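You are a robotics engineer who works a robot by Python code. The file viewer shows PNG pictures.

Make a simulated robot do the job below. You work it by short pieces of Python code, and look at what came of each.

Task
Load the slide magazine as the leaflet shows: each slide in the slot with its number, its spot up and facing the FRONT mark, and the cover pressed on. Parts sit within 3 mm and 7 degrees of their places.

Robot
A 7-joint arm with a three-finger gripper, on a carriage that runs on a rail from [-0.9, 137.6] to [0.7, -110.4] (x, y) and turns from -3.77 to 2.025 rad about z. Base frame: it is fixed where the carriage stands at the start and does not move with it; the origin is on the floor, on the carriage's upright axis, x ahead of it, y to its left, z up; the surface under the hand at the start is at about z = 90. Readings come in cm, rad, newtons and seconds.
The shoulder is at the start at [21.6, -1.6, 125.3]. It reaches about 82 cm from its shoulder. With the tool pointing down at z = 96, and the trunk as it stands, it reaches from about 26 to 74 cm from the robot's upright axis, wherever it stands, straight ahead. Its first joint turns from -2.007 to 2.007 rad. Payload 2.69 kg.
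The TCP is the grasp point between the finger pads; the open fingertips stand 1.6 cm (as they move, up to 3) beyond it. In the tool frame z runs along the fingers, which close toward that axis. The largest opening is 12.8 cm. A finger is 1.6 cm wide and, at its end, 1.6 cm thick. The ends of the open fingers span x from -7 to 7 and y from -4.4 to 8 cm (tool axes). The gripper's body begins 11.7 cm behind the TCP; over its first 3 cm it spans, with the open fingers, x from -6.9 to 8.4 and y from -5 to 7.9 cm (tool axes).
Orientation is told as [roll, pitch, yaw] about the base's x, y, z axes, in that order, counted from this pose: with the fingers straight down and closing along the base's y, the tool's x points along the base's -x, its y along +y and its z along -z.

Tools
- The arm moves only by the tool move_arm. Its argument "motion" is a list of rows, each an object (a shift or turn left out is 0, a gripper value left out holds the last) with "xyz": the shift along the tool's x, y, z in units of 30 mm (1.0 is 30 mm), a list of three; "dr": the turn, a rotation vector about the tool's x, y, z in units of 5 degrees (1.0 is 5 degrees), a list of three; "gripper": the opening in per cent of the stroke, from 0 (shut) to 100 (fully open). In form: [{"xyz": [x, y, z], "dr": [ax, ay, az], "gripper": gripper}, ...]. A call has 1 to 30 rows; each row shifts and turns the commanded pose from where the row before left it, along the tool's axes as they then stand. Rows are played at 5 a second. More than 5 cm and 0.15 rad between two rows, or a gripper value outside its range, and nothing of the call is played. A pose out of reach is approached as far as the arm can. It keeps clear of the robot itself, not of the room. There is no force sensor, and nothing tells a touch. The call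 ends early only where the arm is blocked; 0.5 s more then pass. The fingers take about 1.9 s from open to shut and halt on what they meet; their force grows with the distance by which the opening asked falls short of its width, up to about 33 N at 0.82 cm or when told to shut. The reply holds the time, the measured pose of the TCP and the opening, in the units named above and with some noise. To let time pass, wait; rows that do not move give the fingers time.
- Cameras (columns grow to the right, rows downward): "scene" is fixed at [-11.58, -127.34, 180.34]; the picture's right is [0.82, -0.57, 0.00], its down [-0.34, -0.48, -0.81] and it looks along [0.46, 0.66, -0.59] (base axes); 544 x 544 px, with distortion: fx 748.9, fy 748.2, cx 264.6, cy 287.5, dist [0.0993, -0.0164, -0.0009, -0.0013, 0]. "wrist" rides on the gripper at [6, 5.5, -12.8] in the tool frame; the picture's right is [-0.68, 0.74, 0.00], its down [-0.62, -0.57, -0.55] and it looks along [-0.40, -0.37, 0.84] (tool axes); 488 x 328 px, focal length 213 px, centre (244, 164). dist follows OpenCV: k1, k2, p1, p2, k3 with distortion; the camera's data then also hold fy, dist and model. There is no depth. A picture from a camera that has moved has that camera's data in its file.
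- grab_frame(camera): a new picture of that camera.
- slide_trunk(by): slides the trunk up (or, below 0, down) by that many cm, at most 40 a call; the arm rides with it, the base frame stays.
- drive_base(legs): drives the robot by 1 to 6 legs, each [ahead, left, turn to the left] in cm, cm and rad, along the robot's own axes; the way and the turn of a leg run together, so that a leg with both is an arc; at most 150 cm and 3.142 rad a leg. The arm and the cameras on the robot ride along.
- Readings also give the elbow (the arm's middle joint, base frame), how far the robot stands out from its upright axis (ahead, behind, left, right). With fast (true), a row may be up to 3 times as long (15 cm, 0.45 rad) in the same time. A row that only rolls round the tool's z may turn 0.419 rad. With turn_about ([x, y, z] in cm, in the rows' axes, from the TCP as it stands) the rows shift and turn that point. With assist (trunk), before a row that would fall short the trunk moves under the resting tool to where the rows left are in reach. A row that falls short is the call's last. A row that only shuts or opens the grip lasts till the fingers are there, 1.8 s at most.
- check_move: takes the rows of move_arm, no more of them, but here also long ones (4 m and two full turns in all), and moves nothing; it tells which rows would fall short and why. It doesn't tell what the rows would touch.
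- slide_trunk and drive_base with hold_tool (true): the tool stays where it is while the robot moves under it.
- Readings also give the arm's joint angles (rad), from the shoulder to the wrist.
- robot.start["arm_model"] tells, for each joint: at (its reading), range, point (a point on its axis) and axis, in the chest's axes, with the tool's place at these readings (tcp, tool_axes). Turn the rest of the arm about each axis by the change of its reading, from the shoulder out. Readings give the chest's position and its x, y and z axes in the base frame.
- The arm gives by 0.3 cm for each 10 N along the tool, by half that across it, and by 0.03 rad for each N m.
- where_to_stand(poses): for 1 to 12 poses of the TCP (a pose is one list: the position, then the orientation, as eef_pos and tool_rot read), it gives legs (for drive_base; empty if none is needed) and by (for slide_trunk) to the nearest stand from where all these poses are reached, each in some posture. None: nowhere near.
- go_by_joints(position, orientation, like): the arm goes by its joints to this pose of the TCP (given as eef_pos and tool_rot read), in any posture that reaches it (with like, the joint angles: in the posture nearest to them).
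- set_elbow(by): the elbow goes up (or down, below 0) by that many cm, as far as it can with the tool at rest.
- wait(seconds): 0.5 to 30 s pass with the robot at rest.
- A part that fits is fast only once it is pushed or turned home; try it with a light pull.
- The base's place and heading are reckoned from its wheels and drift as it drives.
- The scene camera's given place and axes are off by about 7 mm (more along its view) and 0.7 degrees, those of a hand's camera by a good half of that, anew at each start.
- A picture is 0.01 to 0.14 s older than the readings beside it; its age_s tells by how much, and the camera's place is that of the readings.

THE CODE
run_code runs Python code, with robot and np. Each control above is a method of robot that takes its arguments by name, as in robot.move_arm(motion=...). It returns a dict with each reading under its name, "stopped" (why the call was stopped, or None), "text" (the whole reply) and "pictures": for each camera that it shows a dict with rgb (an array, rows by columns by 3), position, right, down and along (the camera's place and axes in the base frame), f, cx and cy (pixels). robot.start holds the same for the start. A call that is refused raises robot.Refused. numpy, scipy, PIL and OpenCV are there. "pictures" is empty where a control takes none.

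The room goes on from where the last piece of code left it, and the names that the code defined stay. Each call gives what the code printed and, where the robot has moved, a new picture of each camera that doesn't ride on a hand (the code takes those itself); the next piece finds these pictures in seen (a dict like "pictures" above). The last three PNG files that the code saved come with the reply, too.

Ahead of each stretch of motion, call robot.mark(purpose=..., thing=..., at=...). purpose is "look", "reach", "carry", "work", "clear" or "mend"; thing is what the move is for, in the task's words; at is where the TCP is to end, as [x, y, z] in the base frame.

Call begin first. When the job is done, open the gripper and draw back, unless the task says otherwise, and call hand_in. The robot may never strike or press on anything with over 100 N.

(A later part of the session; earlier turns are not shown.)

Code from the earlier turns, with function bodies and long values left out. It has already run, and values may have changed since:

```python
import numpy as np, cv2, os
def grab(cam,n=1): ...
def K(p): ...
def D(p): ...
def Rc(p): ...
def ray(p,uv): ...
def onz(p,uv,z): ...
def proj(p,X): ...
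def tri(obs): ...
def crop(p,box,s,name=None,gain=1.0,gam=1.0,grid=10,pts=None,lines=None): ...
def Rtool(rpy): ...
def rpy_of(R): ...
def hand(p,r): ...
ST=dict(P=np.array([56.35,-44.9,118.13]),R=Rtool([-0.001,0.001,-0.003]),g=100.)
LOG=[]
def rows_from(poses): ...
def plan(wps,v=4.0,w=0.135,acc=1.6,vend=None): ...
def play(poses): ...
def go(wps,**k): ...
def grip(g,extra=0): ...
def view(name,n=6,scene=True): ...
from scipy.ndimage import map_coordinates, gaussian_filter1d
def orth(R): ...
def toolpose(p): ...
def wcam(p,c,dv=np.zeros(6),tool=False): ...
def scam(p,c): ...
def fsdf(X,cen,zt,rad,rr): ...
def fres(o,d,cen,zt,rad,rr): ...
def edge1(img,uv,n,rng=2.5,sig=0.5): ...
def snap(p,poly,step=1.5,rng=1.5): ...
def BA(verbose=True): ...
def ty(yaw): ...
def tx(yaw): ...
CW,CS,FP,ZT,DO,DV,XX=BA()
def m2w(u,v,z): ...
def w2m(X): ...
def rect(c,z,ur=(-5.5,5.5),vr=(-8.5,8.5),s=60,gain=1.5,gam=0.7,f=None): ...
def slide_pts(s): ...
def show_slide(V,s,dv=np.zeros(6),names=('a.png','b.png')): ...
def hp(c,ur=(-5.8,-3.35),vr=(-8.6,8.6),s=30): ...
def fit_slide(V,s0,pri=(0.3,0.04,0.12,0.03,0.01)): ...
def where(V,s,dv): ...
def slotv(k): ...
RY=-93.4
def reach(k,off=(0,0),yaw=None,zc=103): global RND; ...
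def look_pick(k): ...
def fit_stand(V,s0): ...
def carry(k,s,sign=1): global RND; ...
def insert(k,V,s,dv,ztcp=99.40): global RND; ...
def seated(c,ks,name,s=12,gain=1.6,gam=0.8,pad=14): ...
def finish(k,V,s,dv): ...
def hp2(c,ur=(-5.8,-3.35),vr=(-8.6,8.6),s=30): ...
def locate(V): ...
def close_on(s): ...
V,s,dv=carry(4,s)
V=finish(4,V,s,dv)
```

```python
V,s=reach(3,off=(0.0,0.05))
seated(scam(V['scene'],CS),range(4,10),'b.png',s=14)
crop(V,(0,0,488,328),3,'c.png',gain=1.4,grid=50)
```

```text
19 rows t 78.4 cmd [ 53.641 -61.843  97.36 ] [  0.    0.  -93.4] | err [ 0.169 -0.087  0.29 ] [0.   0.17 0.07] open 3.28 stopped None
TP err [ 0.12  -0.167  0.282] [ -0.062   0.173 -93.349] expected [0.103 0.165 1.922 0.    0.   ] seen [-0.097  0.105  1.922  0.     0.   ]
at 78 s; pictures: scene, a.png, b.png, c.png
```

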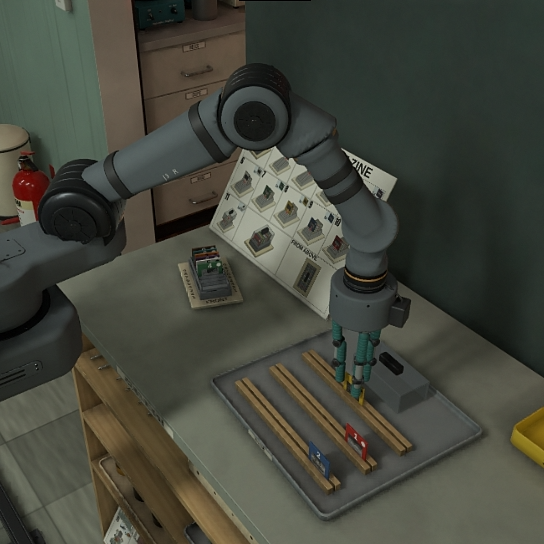

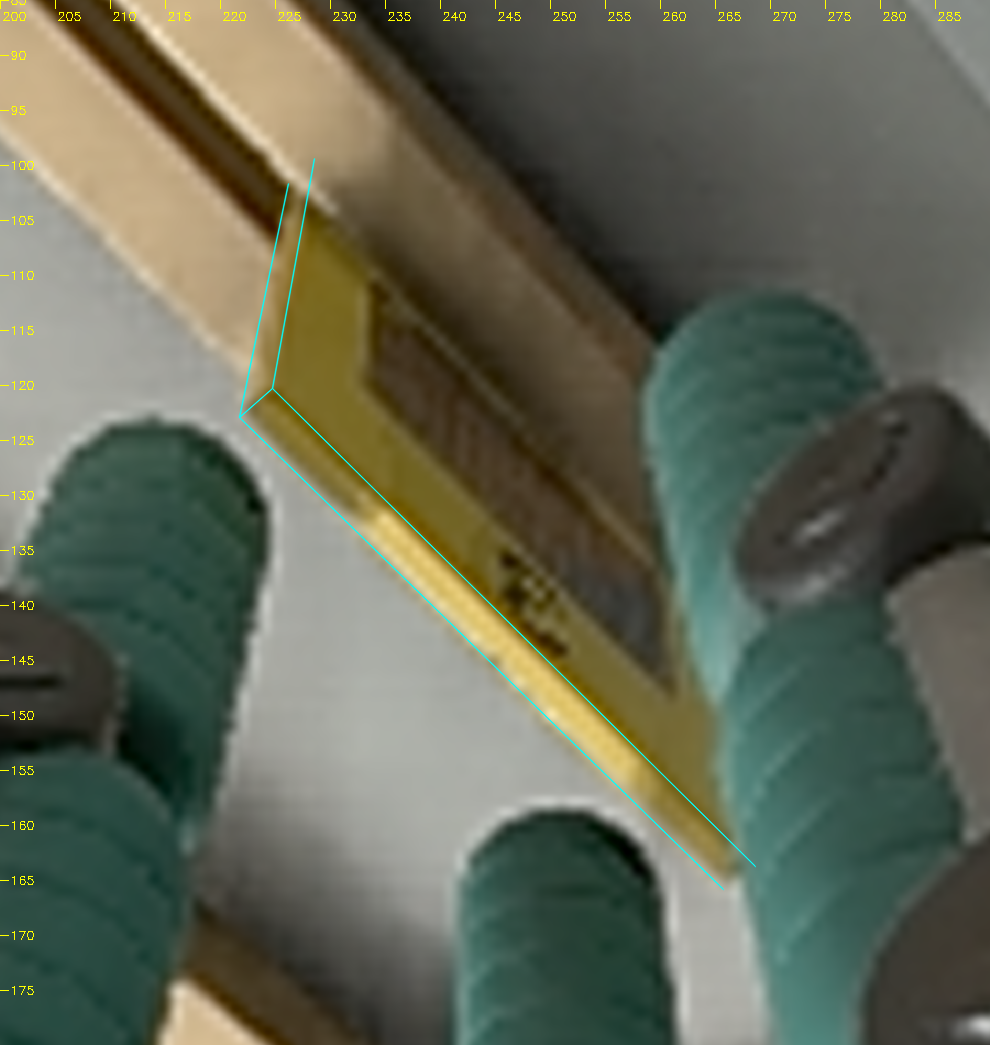

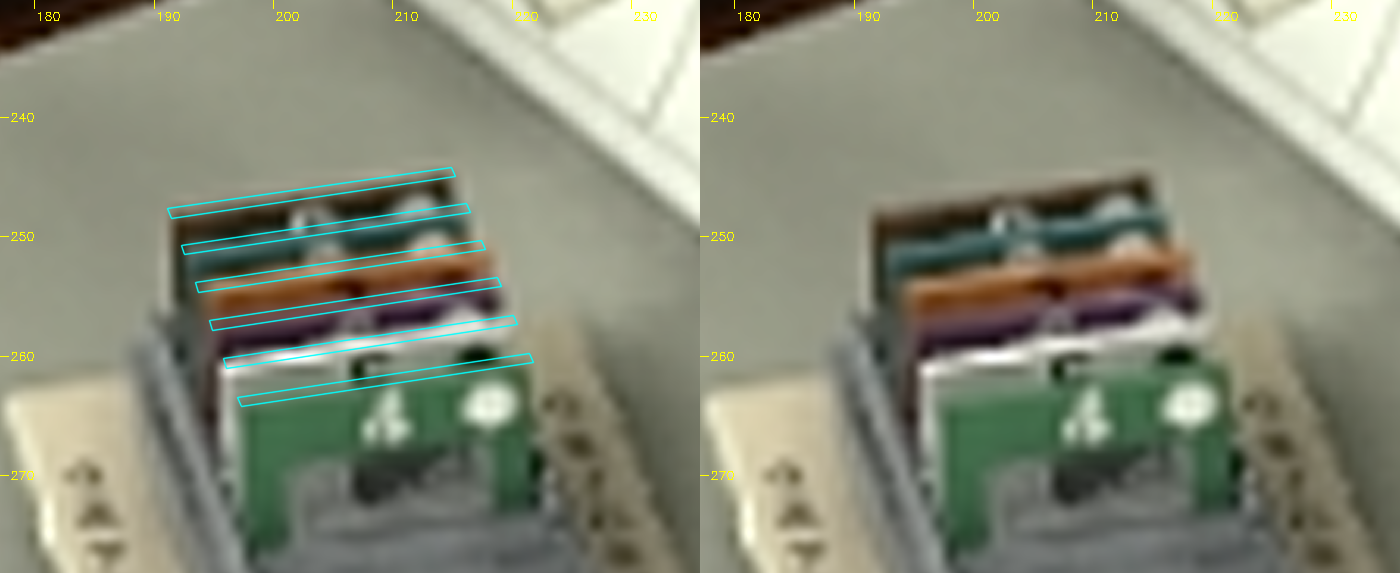

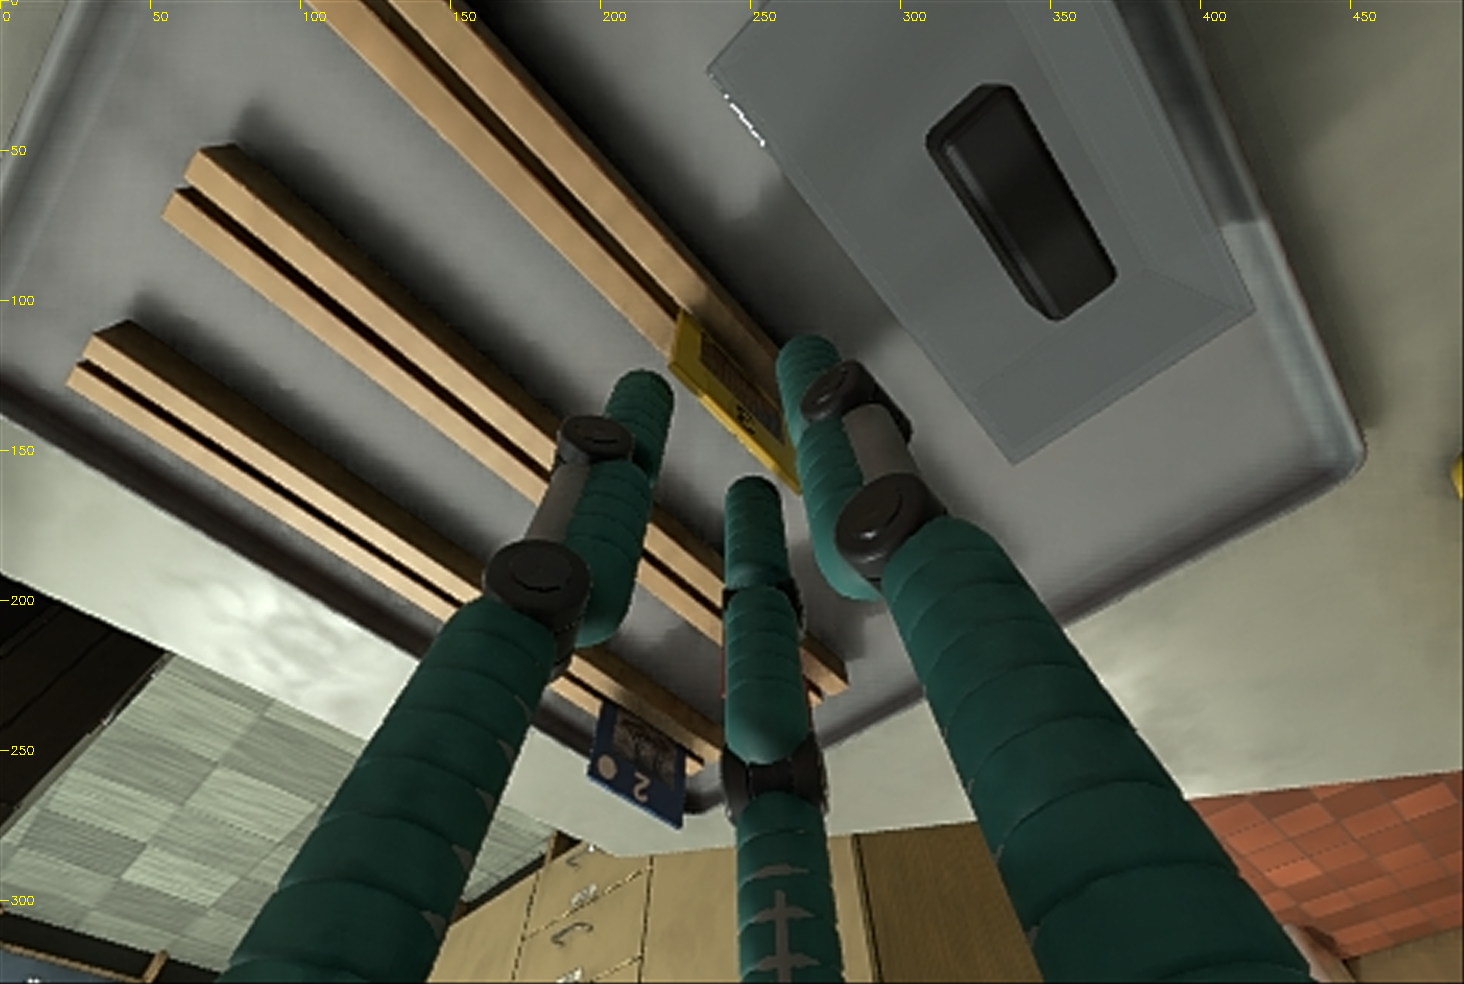

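```python
def close_on(s):
    dx=s[0]*0.8 if abs(s[0])>0.15 else 0;dy=s[1]-0.28 if abs(s[1]-0.28)>0.08 else 0;dz=s[2]-1.68 if s[2]>1.78 else 0
    d=ST['R']@np.array([dx,dy,dz])
    if dx or dy or dz: r=play([(ST['P']+d,ST['R'].copy(),20),(ST['P']+d,ST['R'].copy(),0)])
    else: r=grip(0)
    assert 0.8<r['opening']<1.05
    V=grab('wrist',6);V['r']=r;z=toolpose(V)[0][2]-95.72
    s0=np.r_[s[0]-dx,0.27,z,0,0]
    c=wcam(V,CW,tool=True);img=np.sqrt(V['rgb'])
    G=np.sqrt(sum(cv2.Sobel(cv2.GaussianBlur(img[...,k],(0,0),0.4),cv2.CV_64F,*d)**2 for k in range(3) for d in [(1,0),(0,1)]))
    def sc(x):
        u=proj(c,slide_pts(s0+np.r_[x,0,0,0,0]));o=0
        for i,j in [(2,6),(0,4)]:
            q=u[i]+np.linspace(.05,.5,20)[:,None]*(u[j]-u[i]);o+=np.log(0.3+map_coordinates(G,[q[:,1],q[:,0]],order=1).mean())
        return o-0.5*(x/0.15)**2
    s0[0]+=max(np.arange(-.3,.31,.02),key=sc);print('gripped',s0)
    return s0
s=close_on(s)
V,s,dv=carry(3,s)
crop(V,(160,0,350,160),7,'c.png',gain=1.8)
```

```text
2 rows t 79.5 cmd [ 53.466 -61.832  97.118] [  0.    0.  -93.4] | err [ 0.234 -0.108  0.232] [0.   0.17 0.07] open 0.9 stopped None
gripped [-0.037  0.27   1.647  0.     0.   ]
17 rows t 83.3 cmd [ 51.726 -20.964 101.25 ] [  0.    0.  -19.7] | err [ 0.354 -0.056  0.06 ] [ 0.11  0.11 -0.3 ] open 0.9 stopped None
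slide in hand [-0.024  0.253  1.593  0.001  0.001] dv [-0.125  0.016  0.026  0.     0.    -0.   ] 0.92 
bottom [ 0.118 -2.401 94.74 ] top [ 0.136 -2.403 99.74 ] yaw -0.15 target v -2.44
at 83 s; pictures: scene, a.png, b.png, c.png
```

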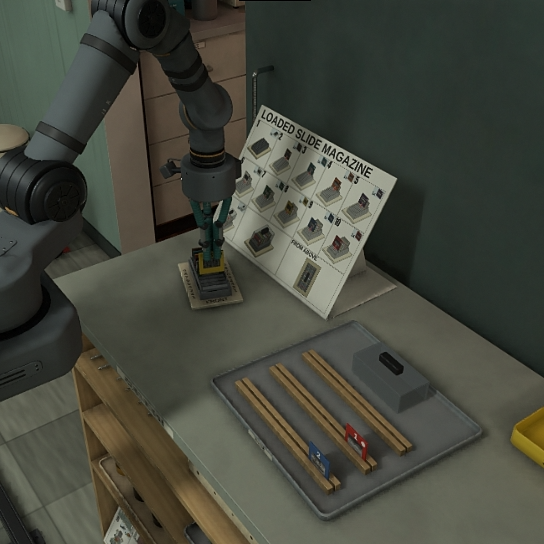

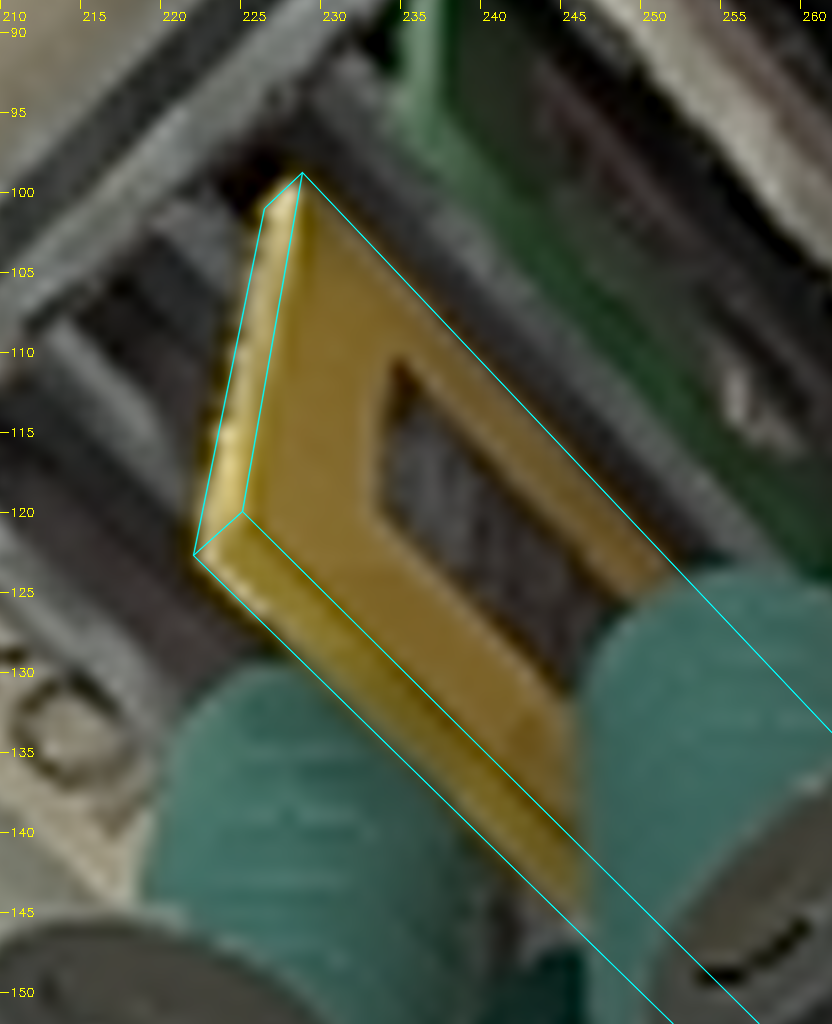

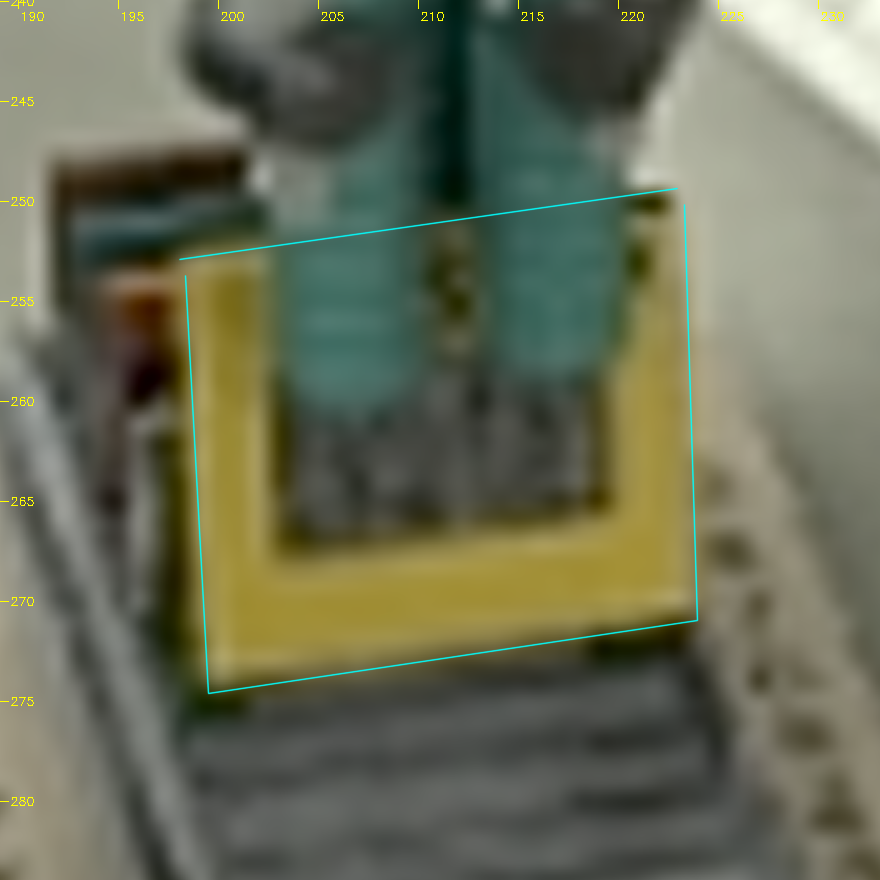

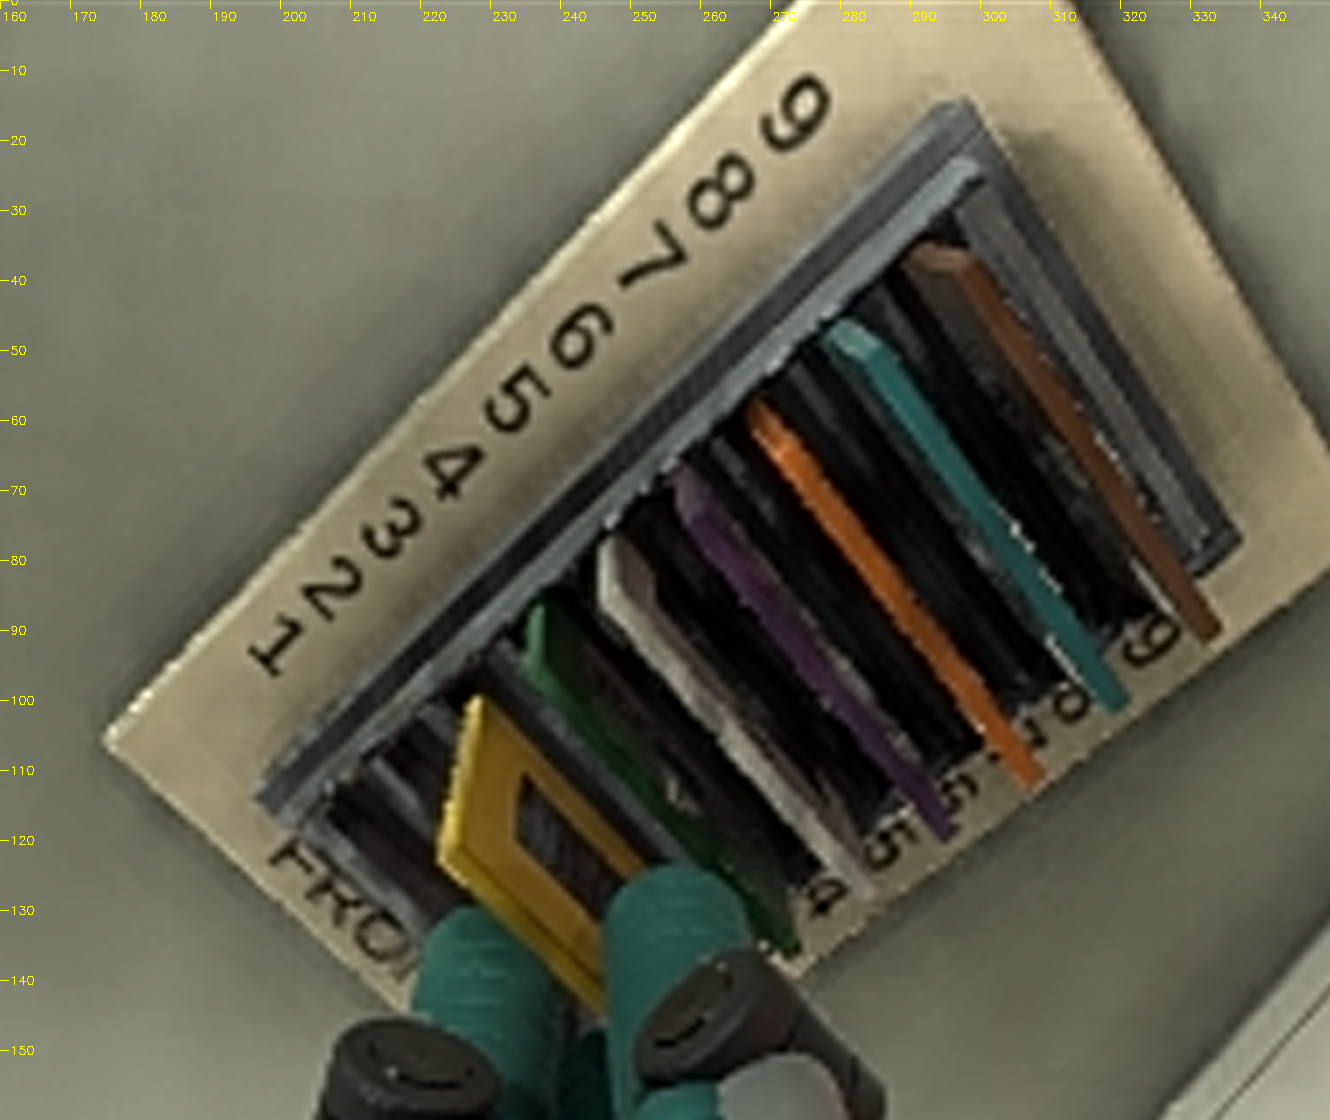

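```python
V=finish(3,V,s,dv)
```

```text
4 rows t 84.3 cmd [ 51.597 -20.958  99.287] [  0.    0.  -19.7] | err [ 0.273 -0.142 -0.017] [ 0.06 -0.17 -0.3 ] open 0.9 stopped None
in slot: bottom [-0.01  -2.503 92.785] top [-0.014 -2.5   97.785] 0.92 tip z 96.67
in hand now [-0.022  0.251  1.598  0.008 -0.005]
1 rows t 85.0 cmd [ 51.597 -20.958  99.287] [  0.    0.  -19.7] | err [ 0.163 -0.042  0.113] [ 0.06 -0.17 -0.3 ] open 1.5 stopped None
at 85 s; pictures: scene, c.png, b.png
```

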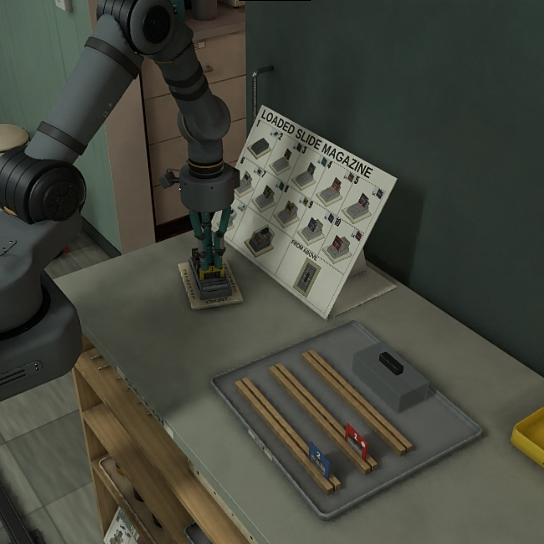

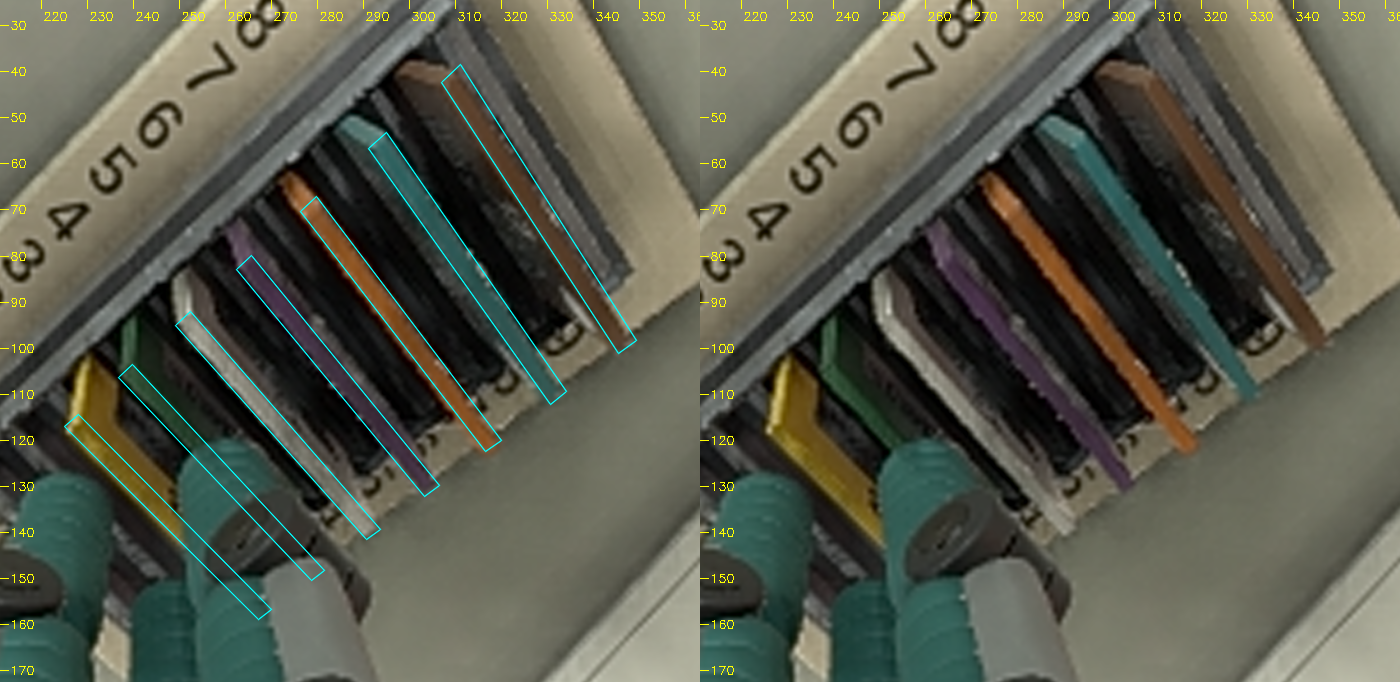

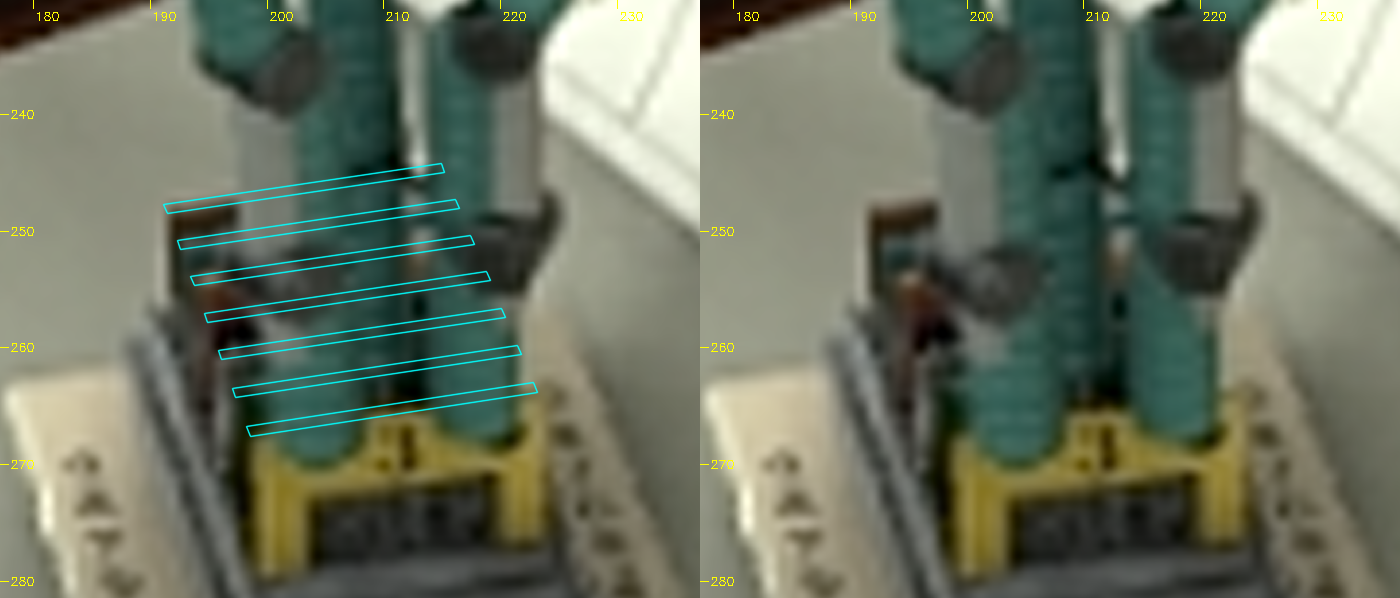

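```python
V,s=reach(2,off=(-0.08,0.0),yaw=RY+180)
print(LOG[-1][2]['joint angles'])
seated(scam(V['scene'],CS),range(3,10),'b.png',s=14)
```

```text
23 rows t 90.1 cmd [ 39.659 -70.597  97.36 ] [ 0.   0.  86.6] | err [-0.069 -0.123  0.01 ] [0.06 0.17 0.15] open 3.31 stopped None
TP err [-0.071 -0.09  -0.023] [-0.026  0.112 86.686] expected [-0.102  0.145  1.617  0.     0.   ] seen [-0.142  0.225  1.617  0.     0.   ]
[0.585, 0.278, 0.71, 2.145, -0.084, 0.33, -2.459]
at 90 s; pictures: scene, a.png, b.png
```

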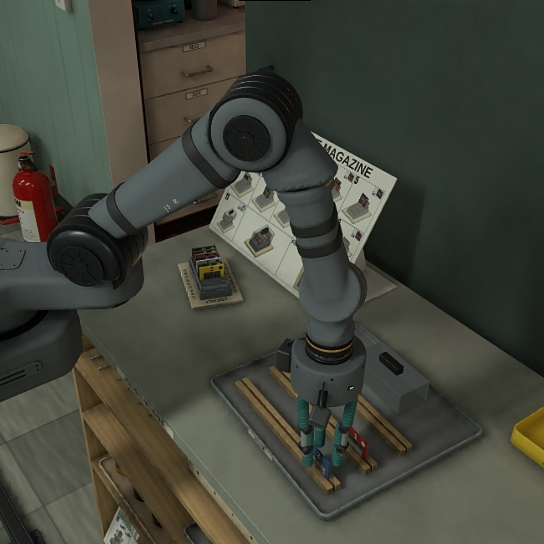

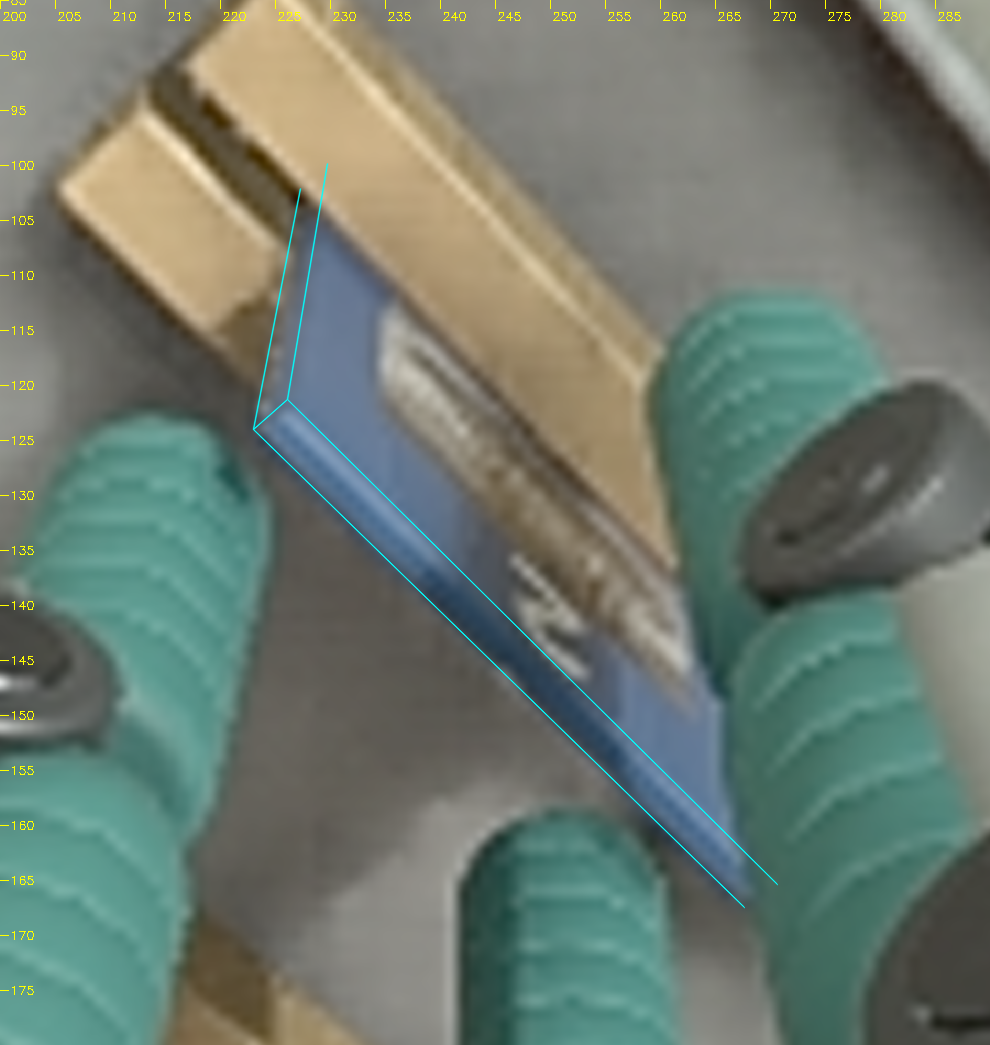

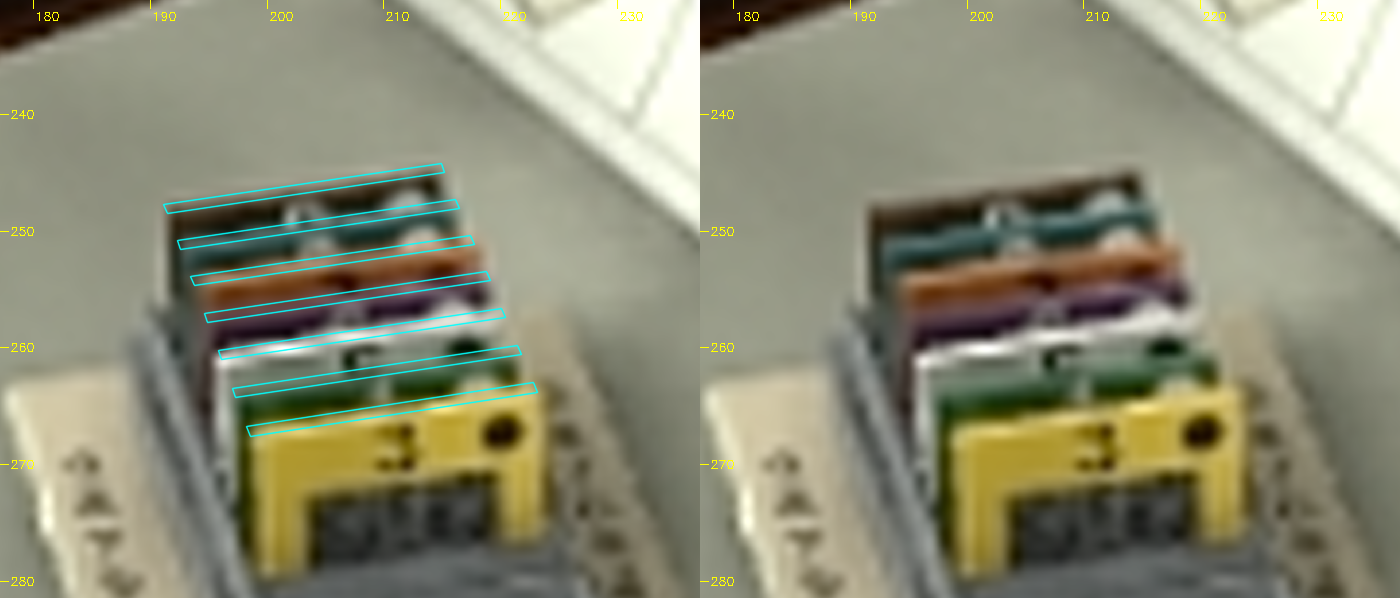

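```python
s=close_on(s)
V,s,dv=carry(2,s)
crop(V,(165,0,365,160),7,'c.png',gain=1.8)
```

```text
1 rows t 91.0 cmd [ 39.659 -70.597  97.36 ] [ 0.   0.  86.6] | err [-0.079 -0.113 -0.01 ] [0.06 0.17 0.15] open 0.89 stopped None
gripped [-0.142  0.27   1.598  0.     0.   ]
20 rows t 95.5 cmd [ 51.218 -22.056 101.25 ] [  0.    0.  -19.7] | err [ 0.272 -0.124  0.12 ] [ 0.06  0.4  -0.07] open 0.89 stopped None
slide in hand [-0.242  0.301  1.659  0.02   0.019] dv [-0.05  -0.001  0.053  0.     0.    -0.003] 0.93 
bottom [ 0.049 -3.728 94.7  ] top [ 0.18  -3.631 99.698] yaw -0.05 target v -3.6399999999999997
at 95 s; pictures: scene, a.png, b.png, c.png
```

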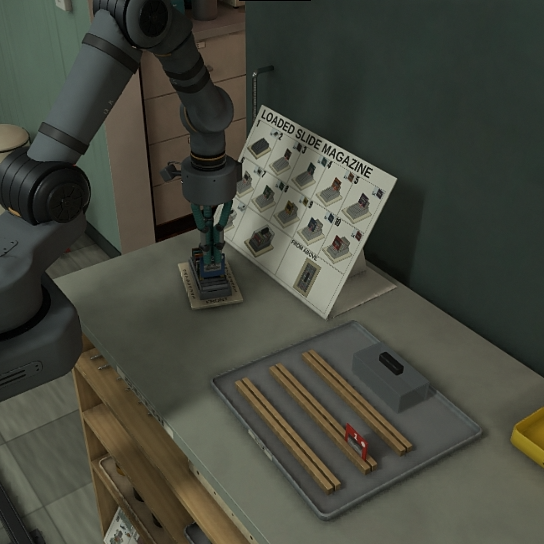

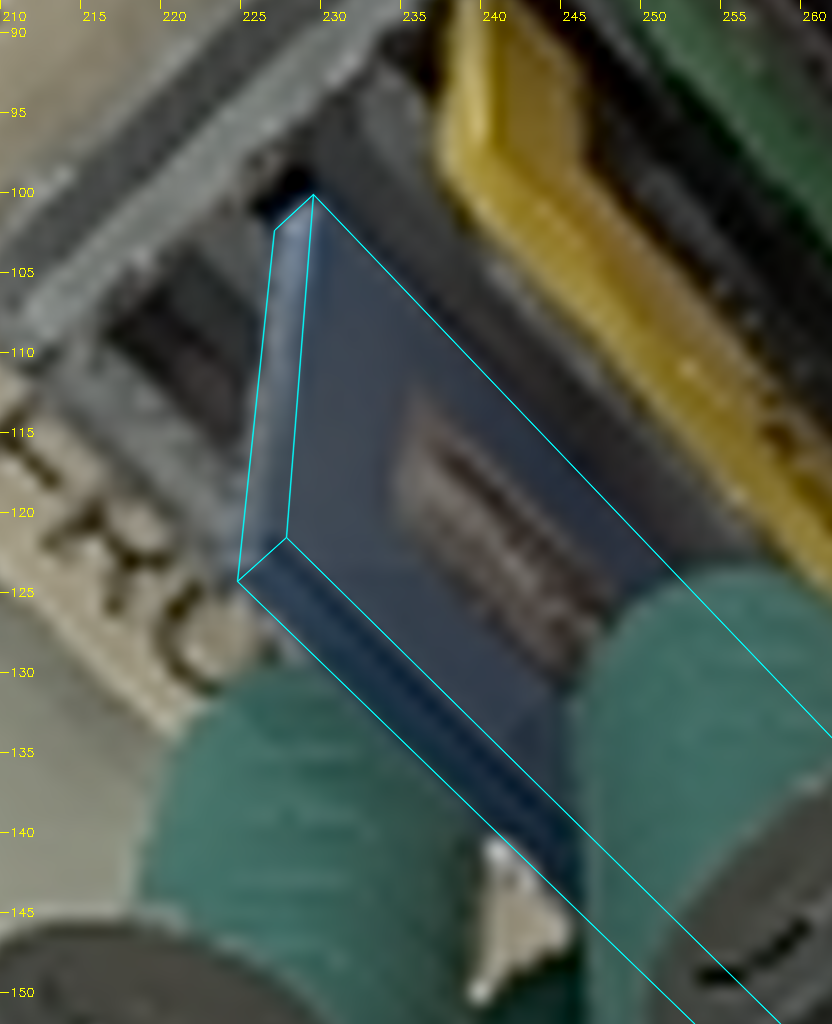

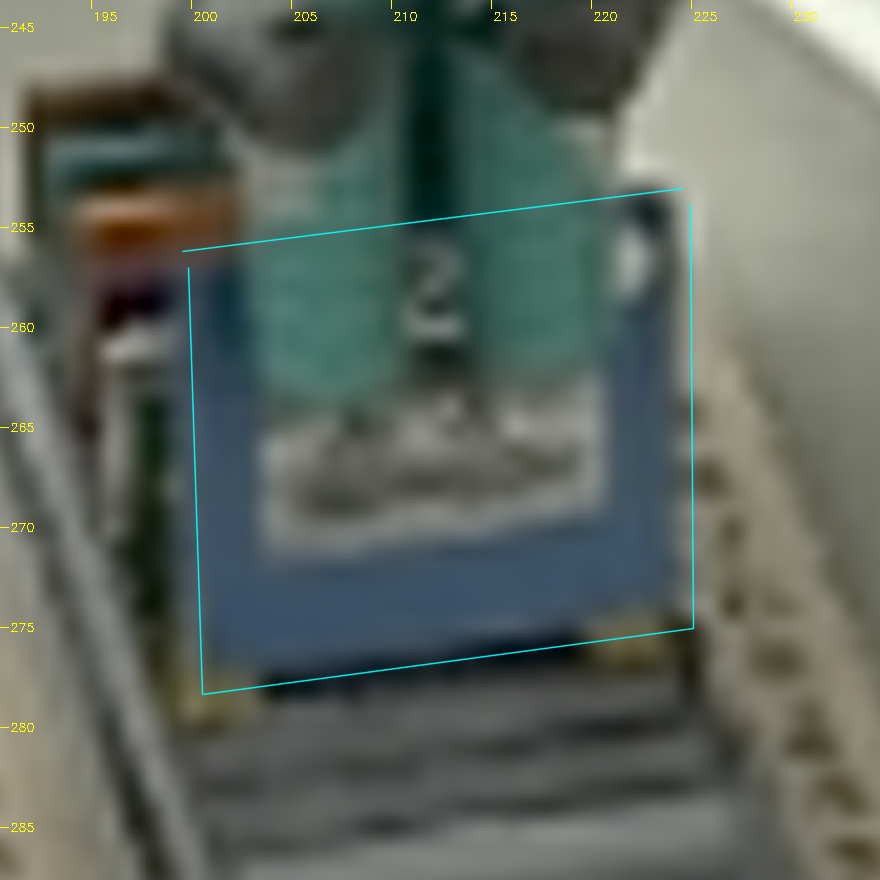

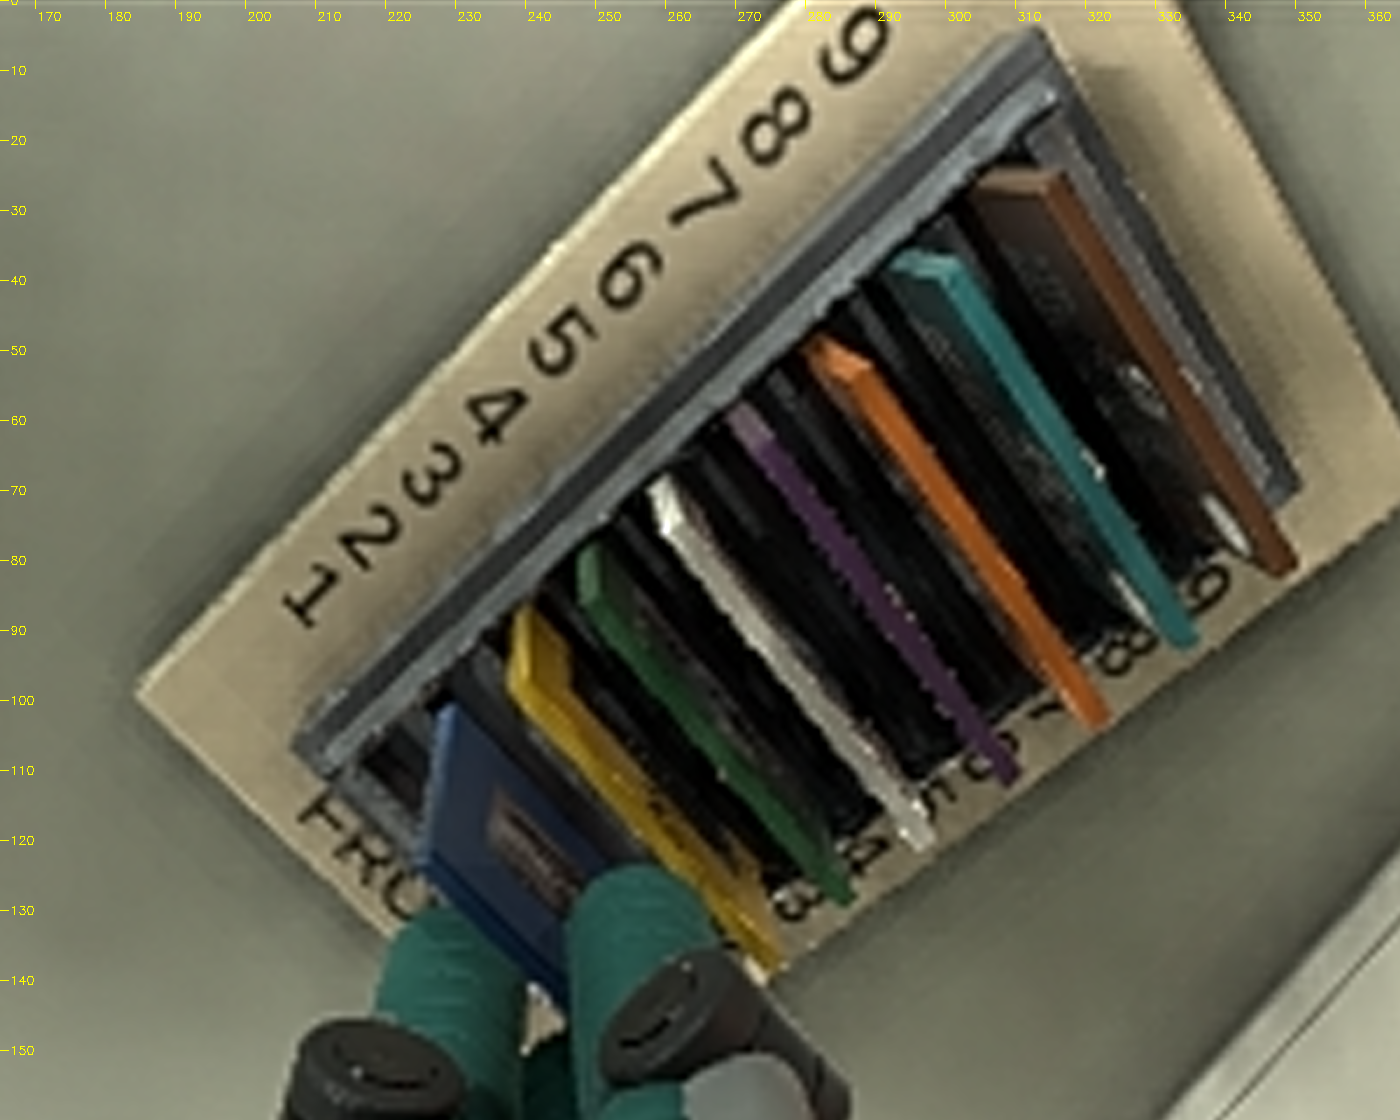

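```python
s=np.array([-0.15,0.27,1.6,0.005,0.003]);print(where(V,s,dv))
V=finish(2,V,s,dv)
```

```text
(array([ 0.036, -3.682, 94.757]), array([ 0.089, -3.662, 99.757]), np.float64(-0.041876351999940394))
4 rows t 96.7 cmd [ 51.184 -21.999  99.262] [  0.    0.  -19.7] | err [ 0.136 -0.011  0.098] [-0.06  0.   -0.18] open 0.89 stopped None
in slot: bottom [ 0.013 -3.651 92.682] top [ 0.026 -3.614 97.681] 0.92 tip z 96.57
in hand now [-0.169  0.268  1.595  0.011 -0.001]
1 rows t 97.2 cmd [ 51.184 -21.999  99.262] [  0.    0.  -19.7] | err [ 0.116 -0.001  0.078] [-0.06  0.   -0.18] open 1.54 stopped None
at 97 s; pictures: scene, c.png, b.png
```

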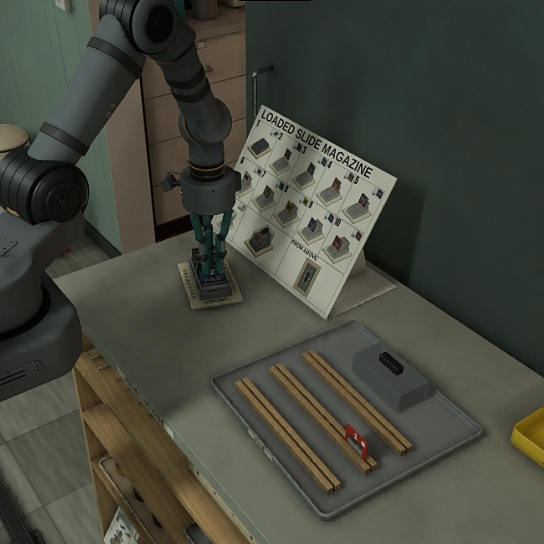

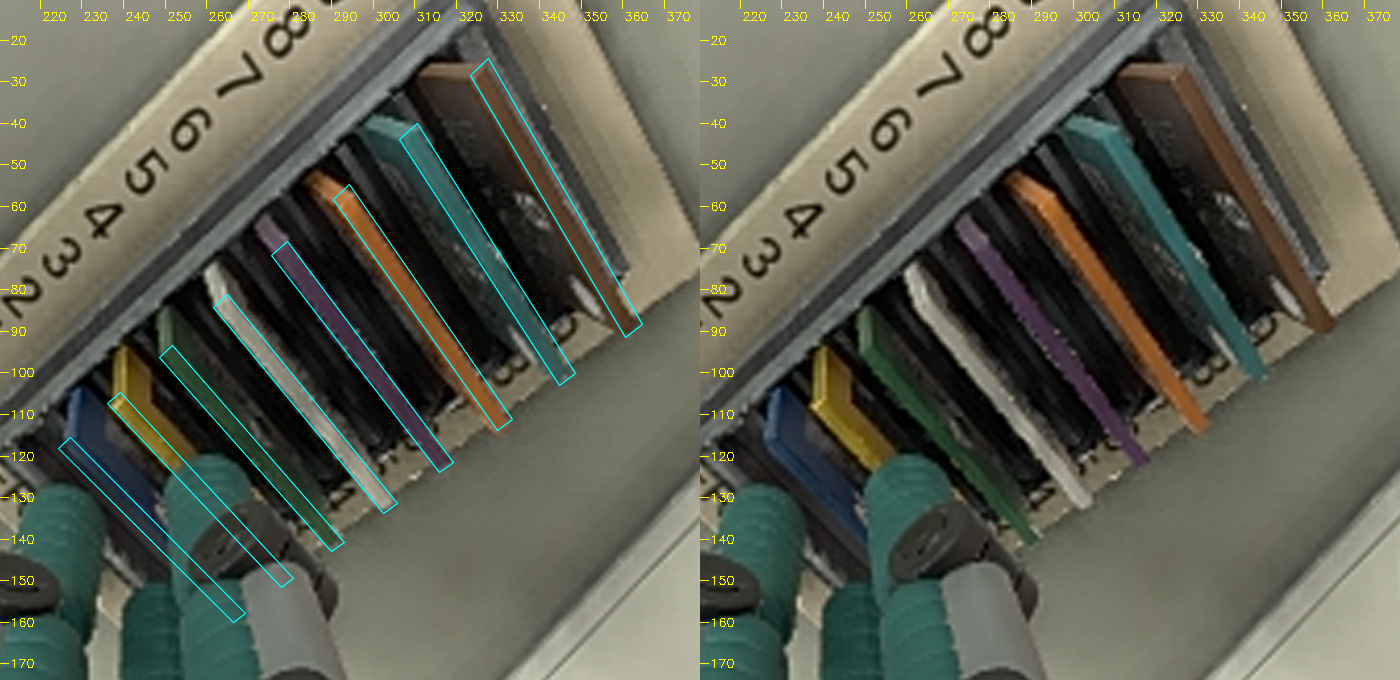

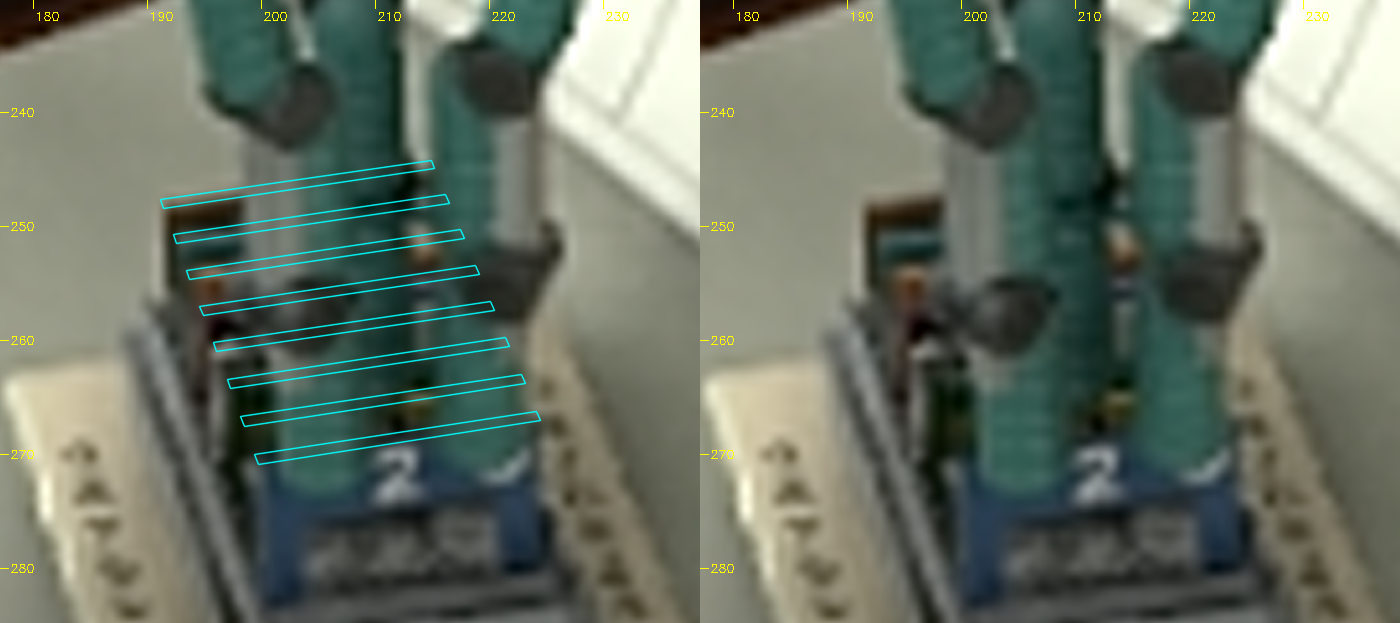

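```python
V,s=reach(1,off=(0.0,0.0))
seated(scam(V['scene'],CS),range(2,10),'b.png',s=14)
```

```text
21 rows t 102.0 cmd [ 46.101 -70.963  97.36 ] [  0.    0.  -93.4] | err [ 0.099 -0.027 -0.13 ] [ 0.06  0.29 -0.16] open 3.24 stopped None
TP err [ 0.059 -0.127 -0.112] [ -0.045   0.275 -93.612] expected [0.116 0.224 1.529 0.    0.   ] seen [-0.024  0.164  1.529  0.     0.   ]
at 102 s; pictures: scene, a.png, b.png
```

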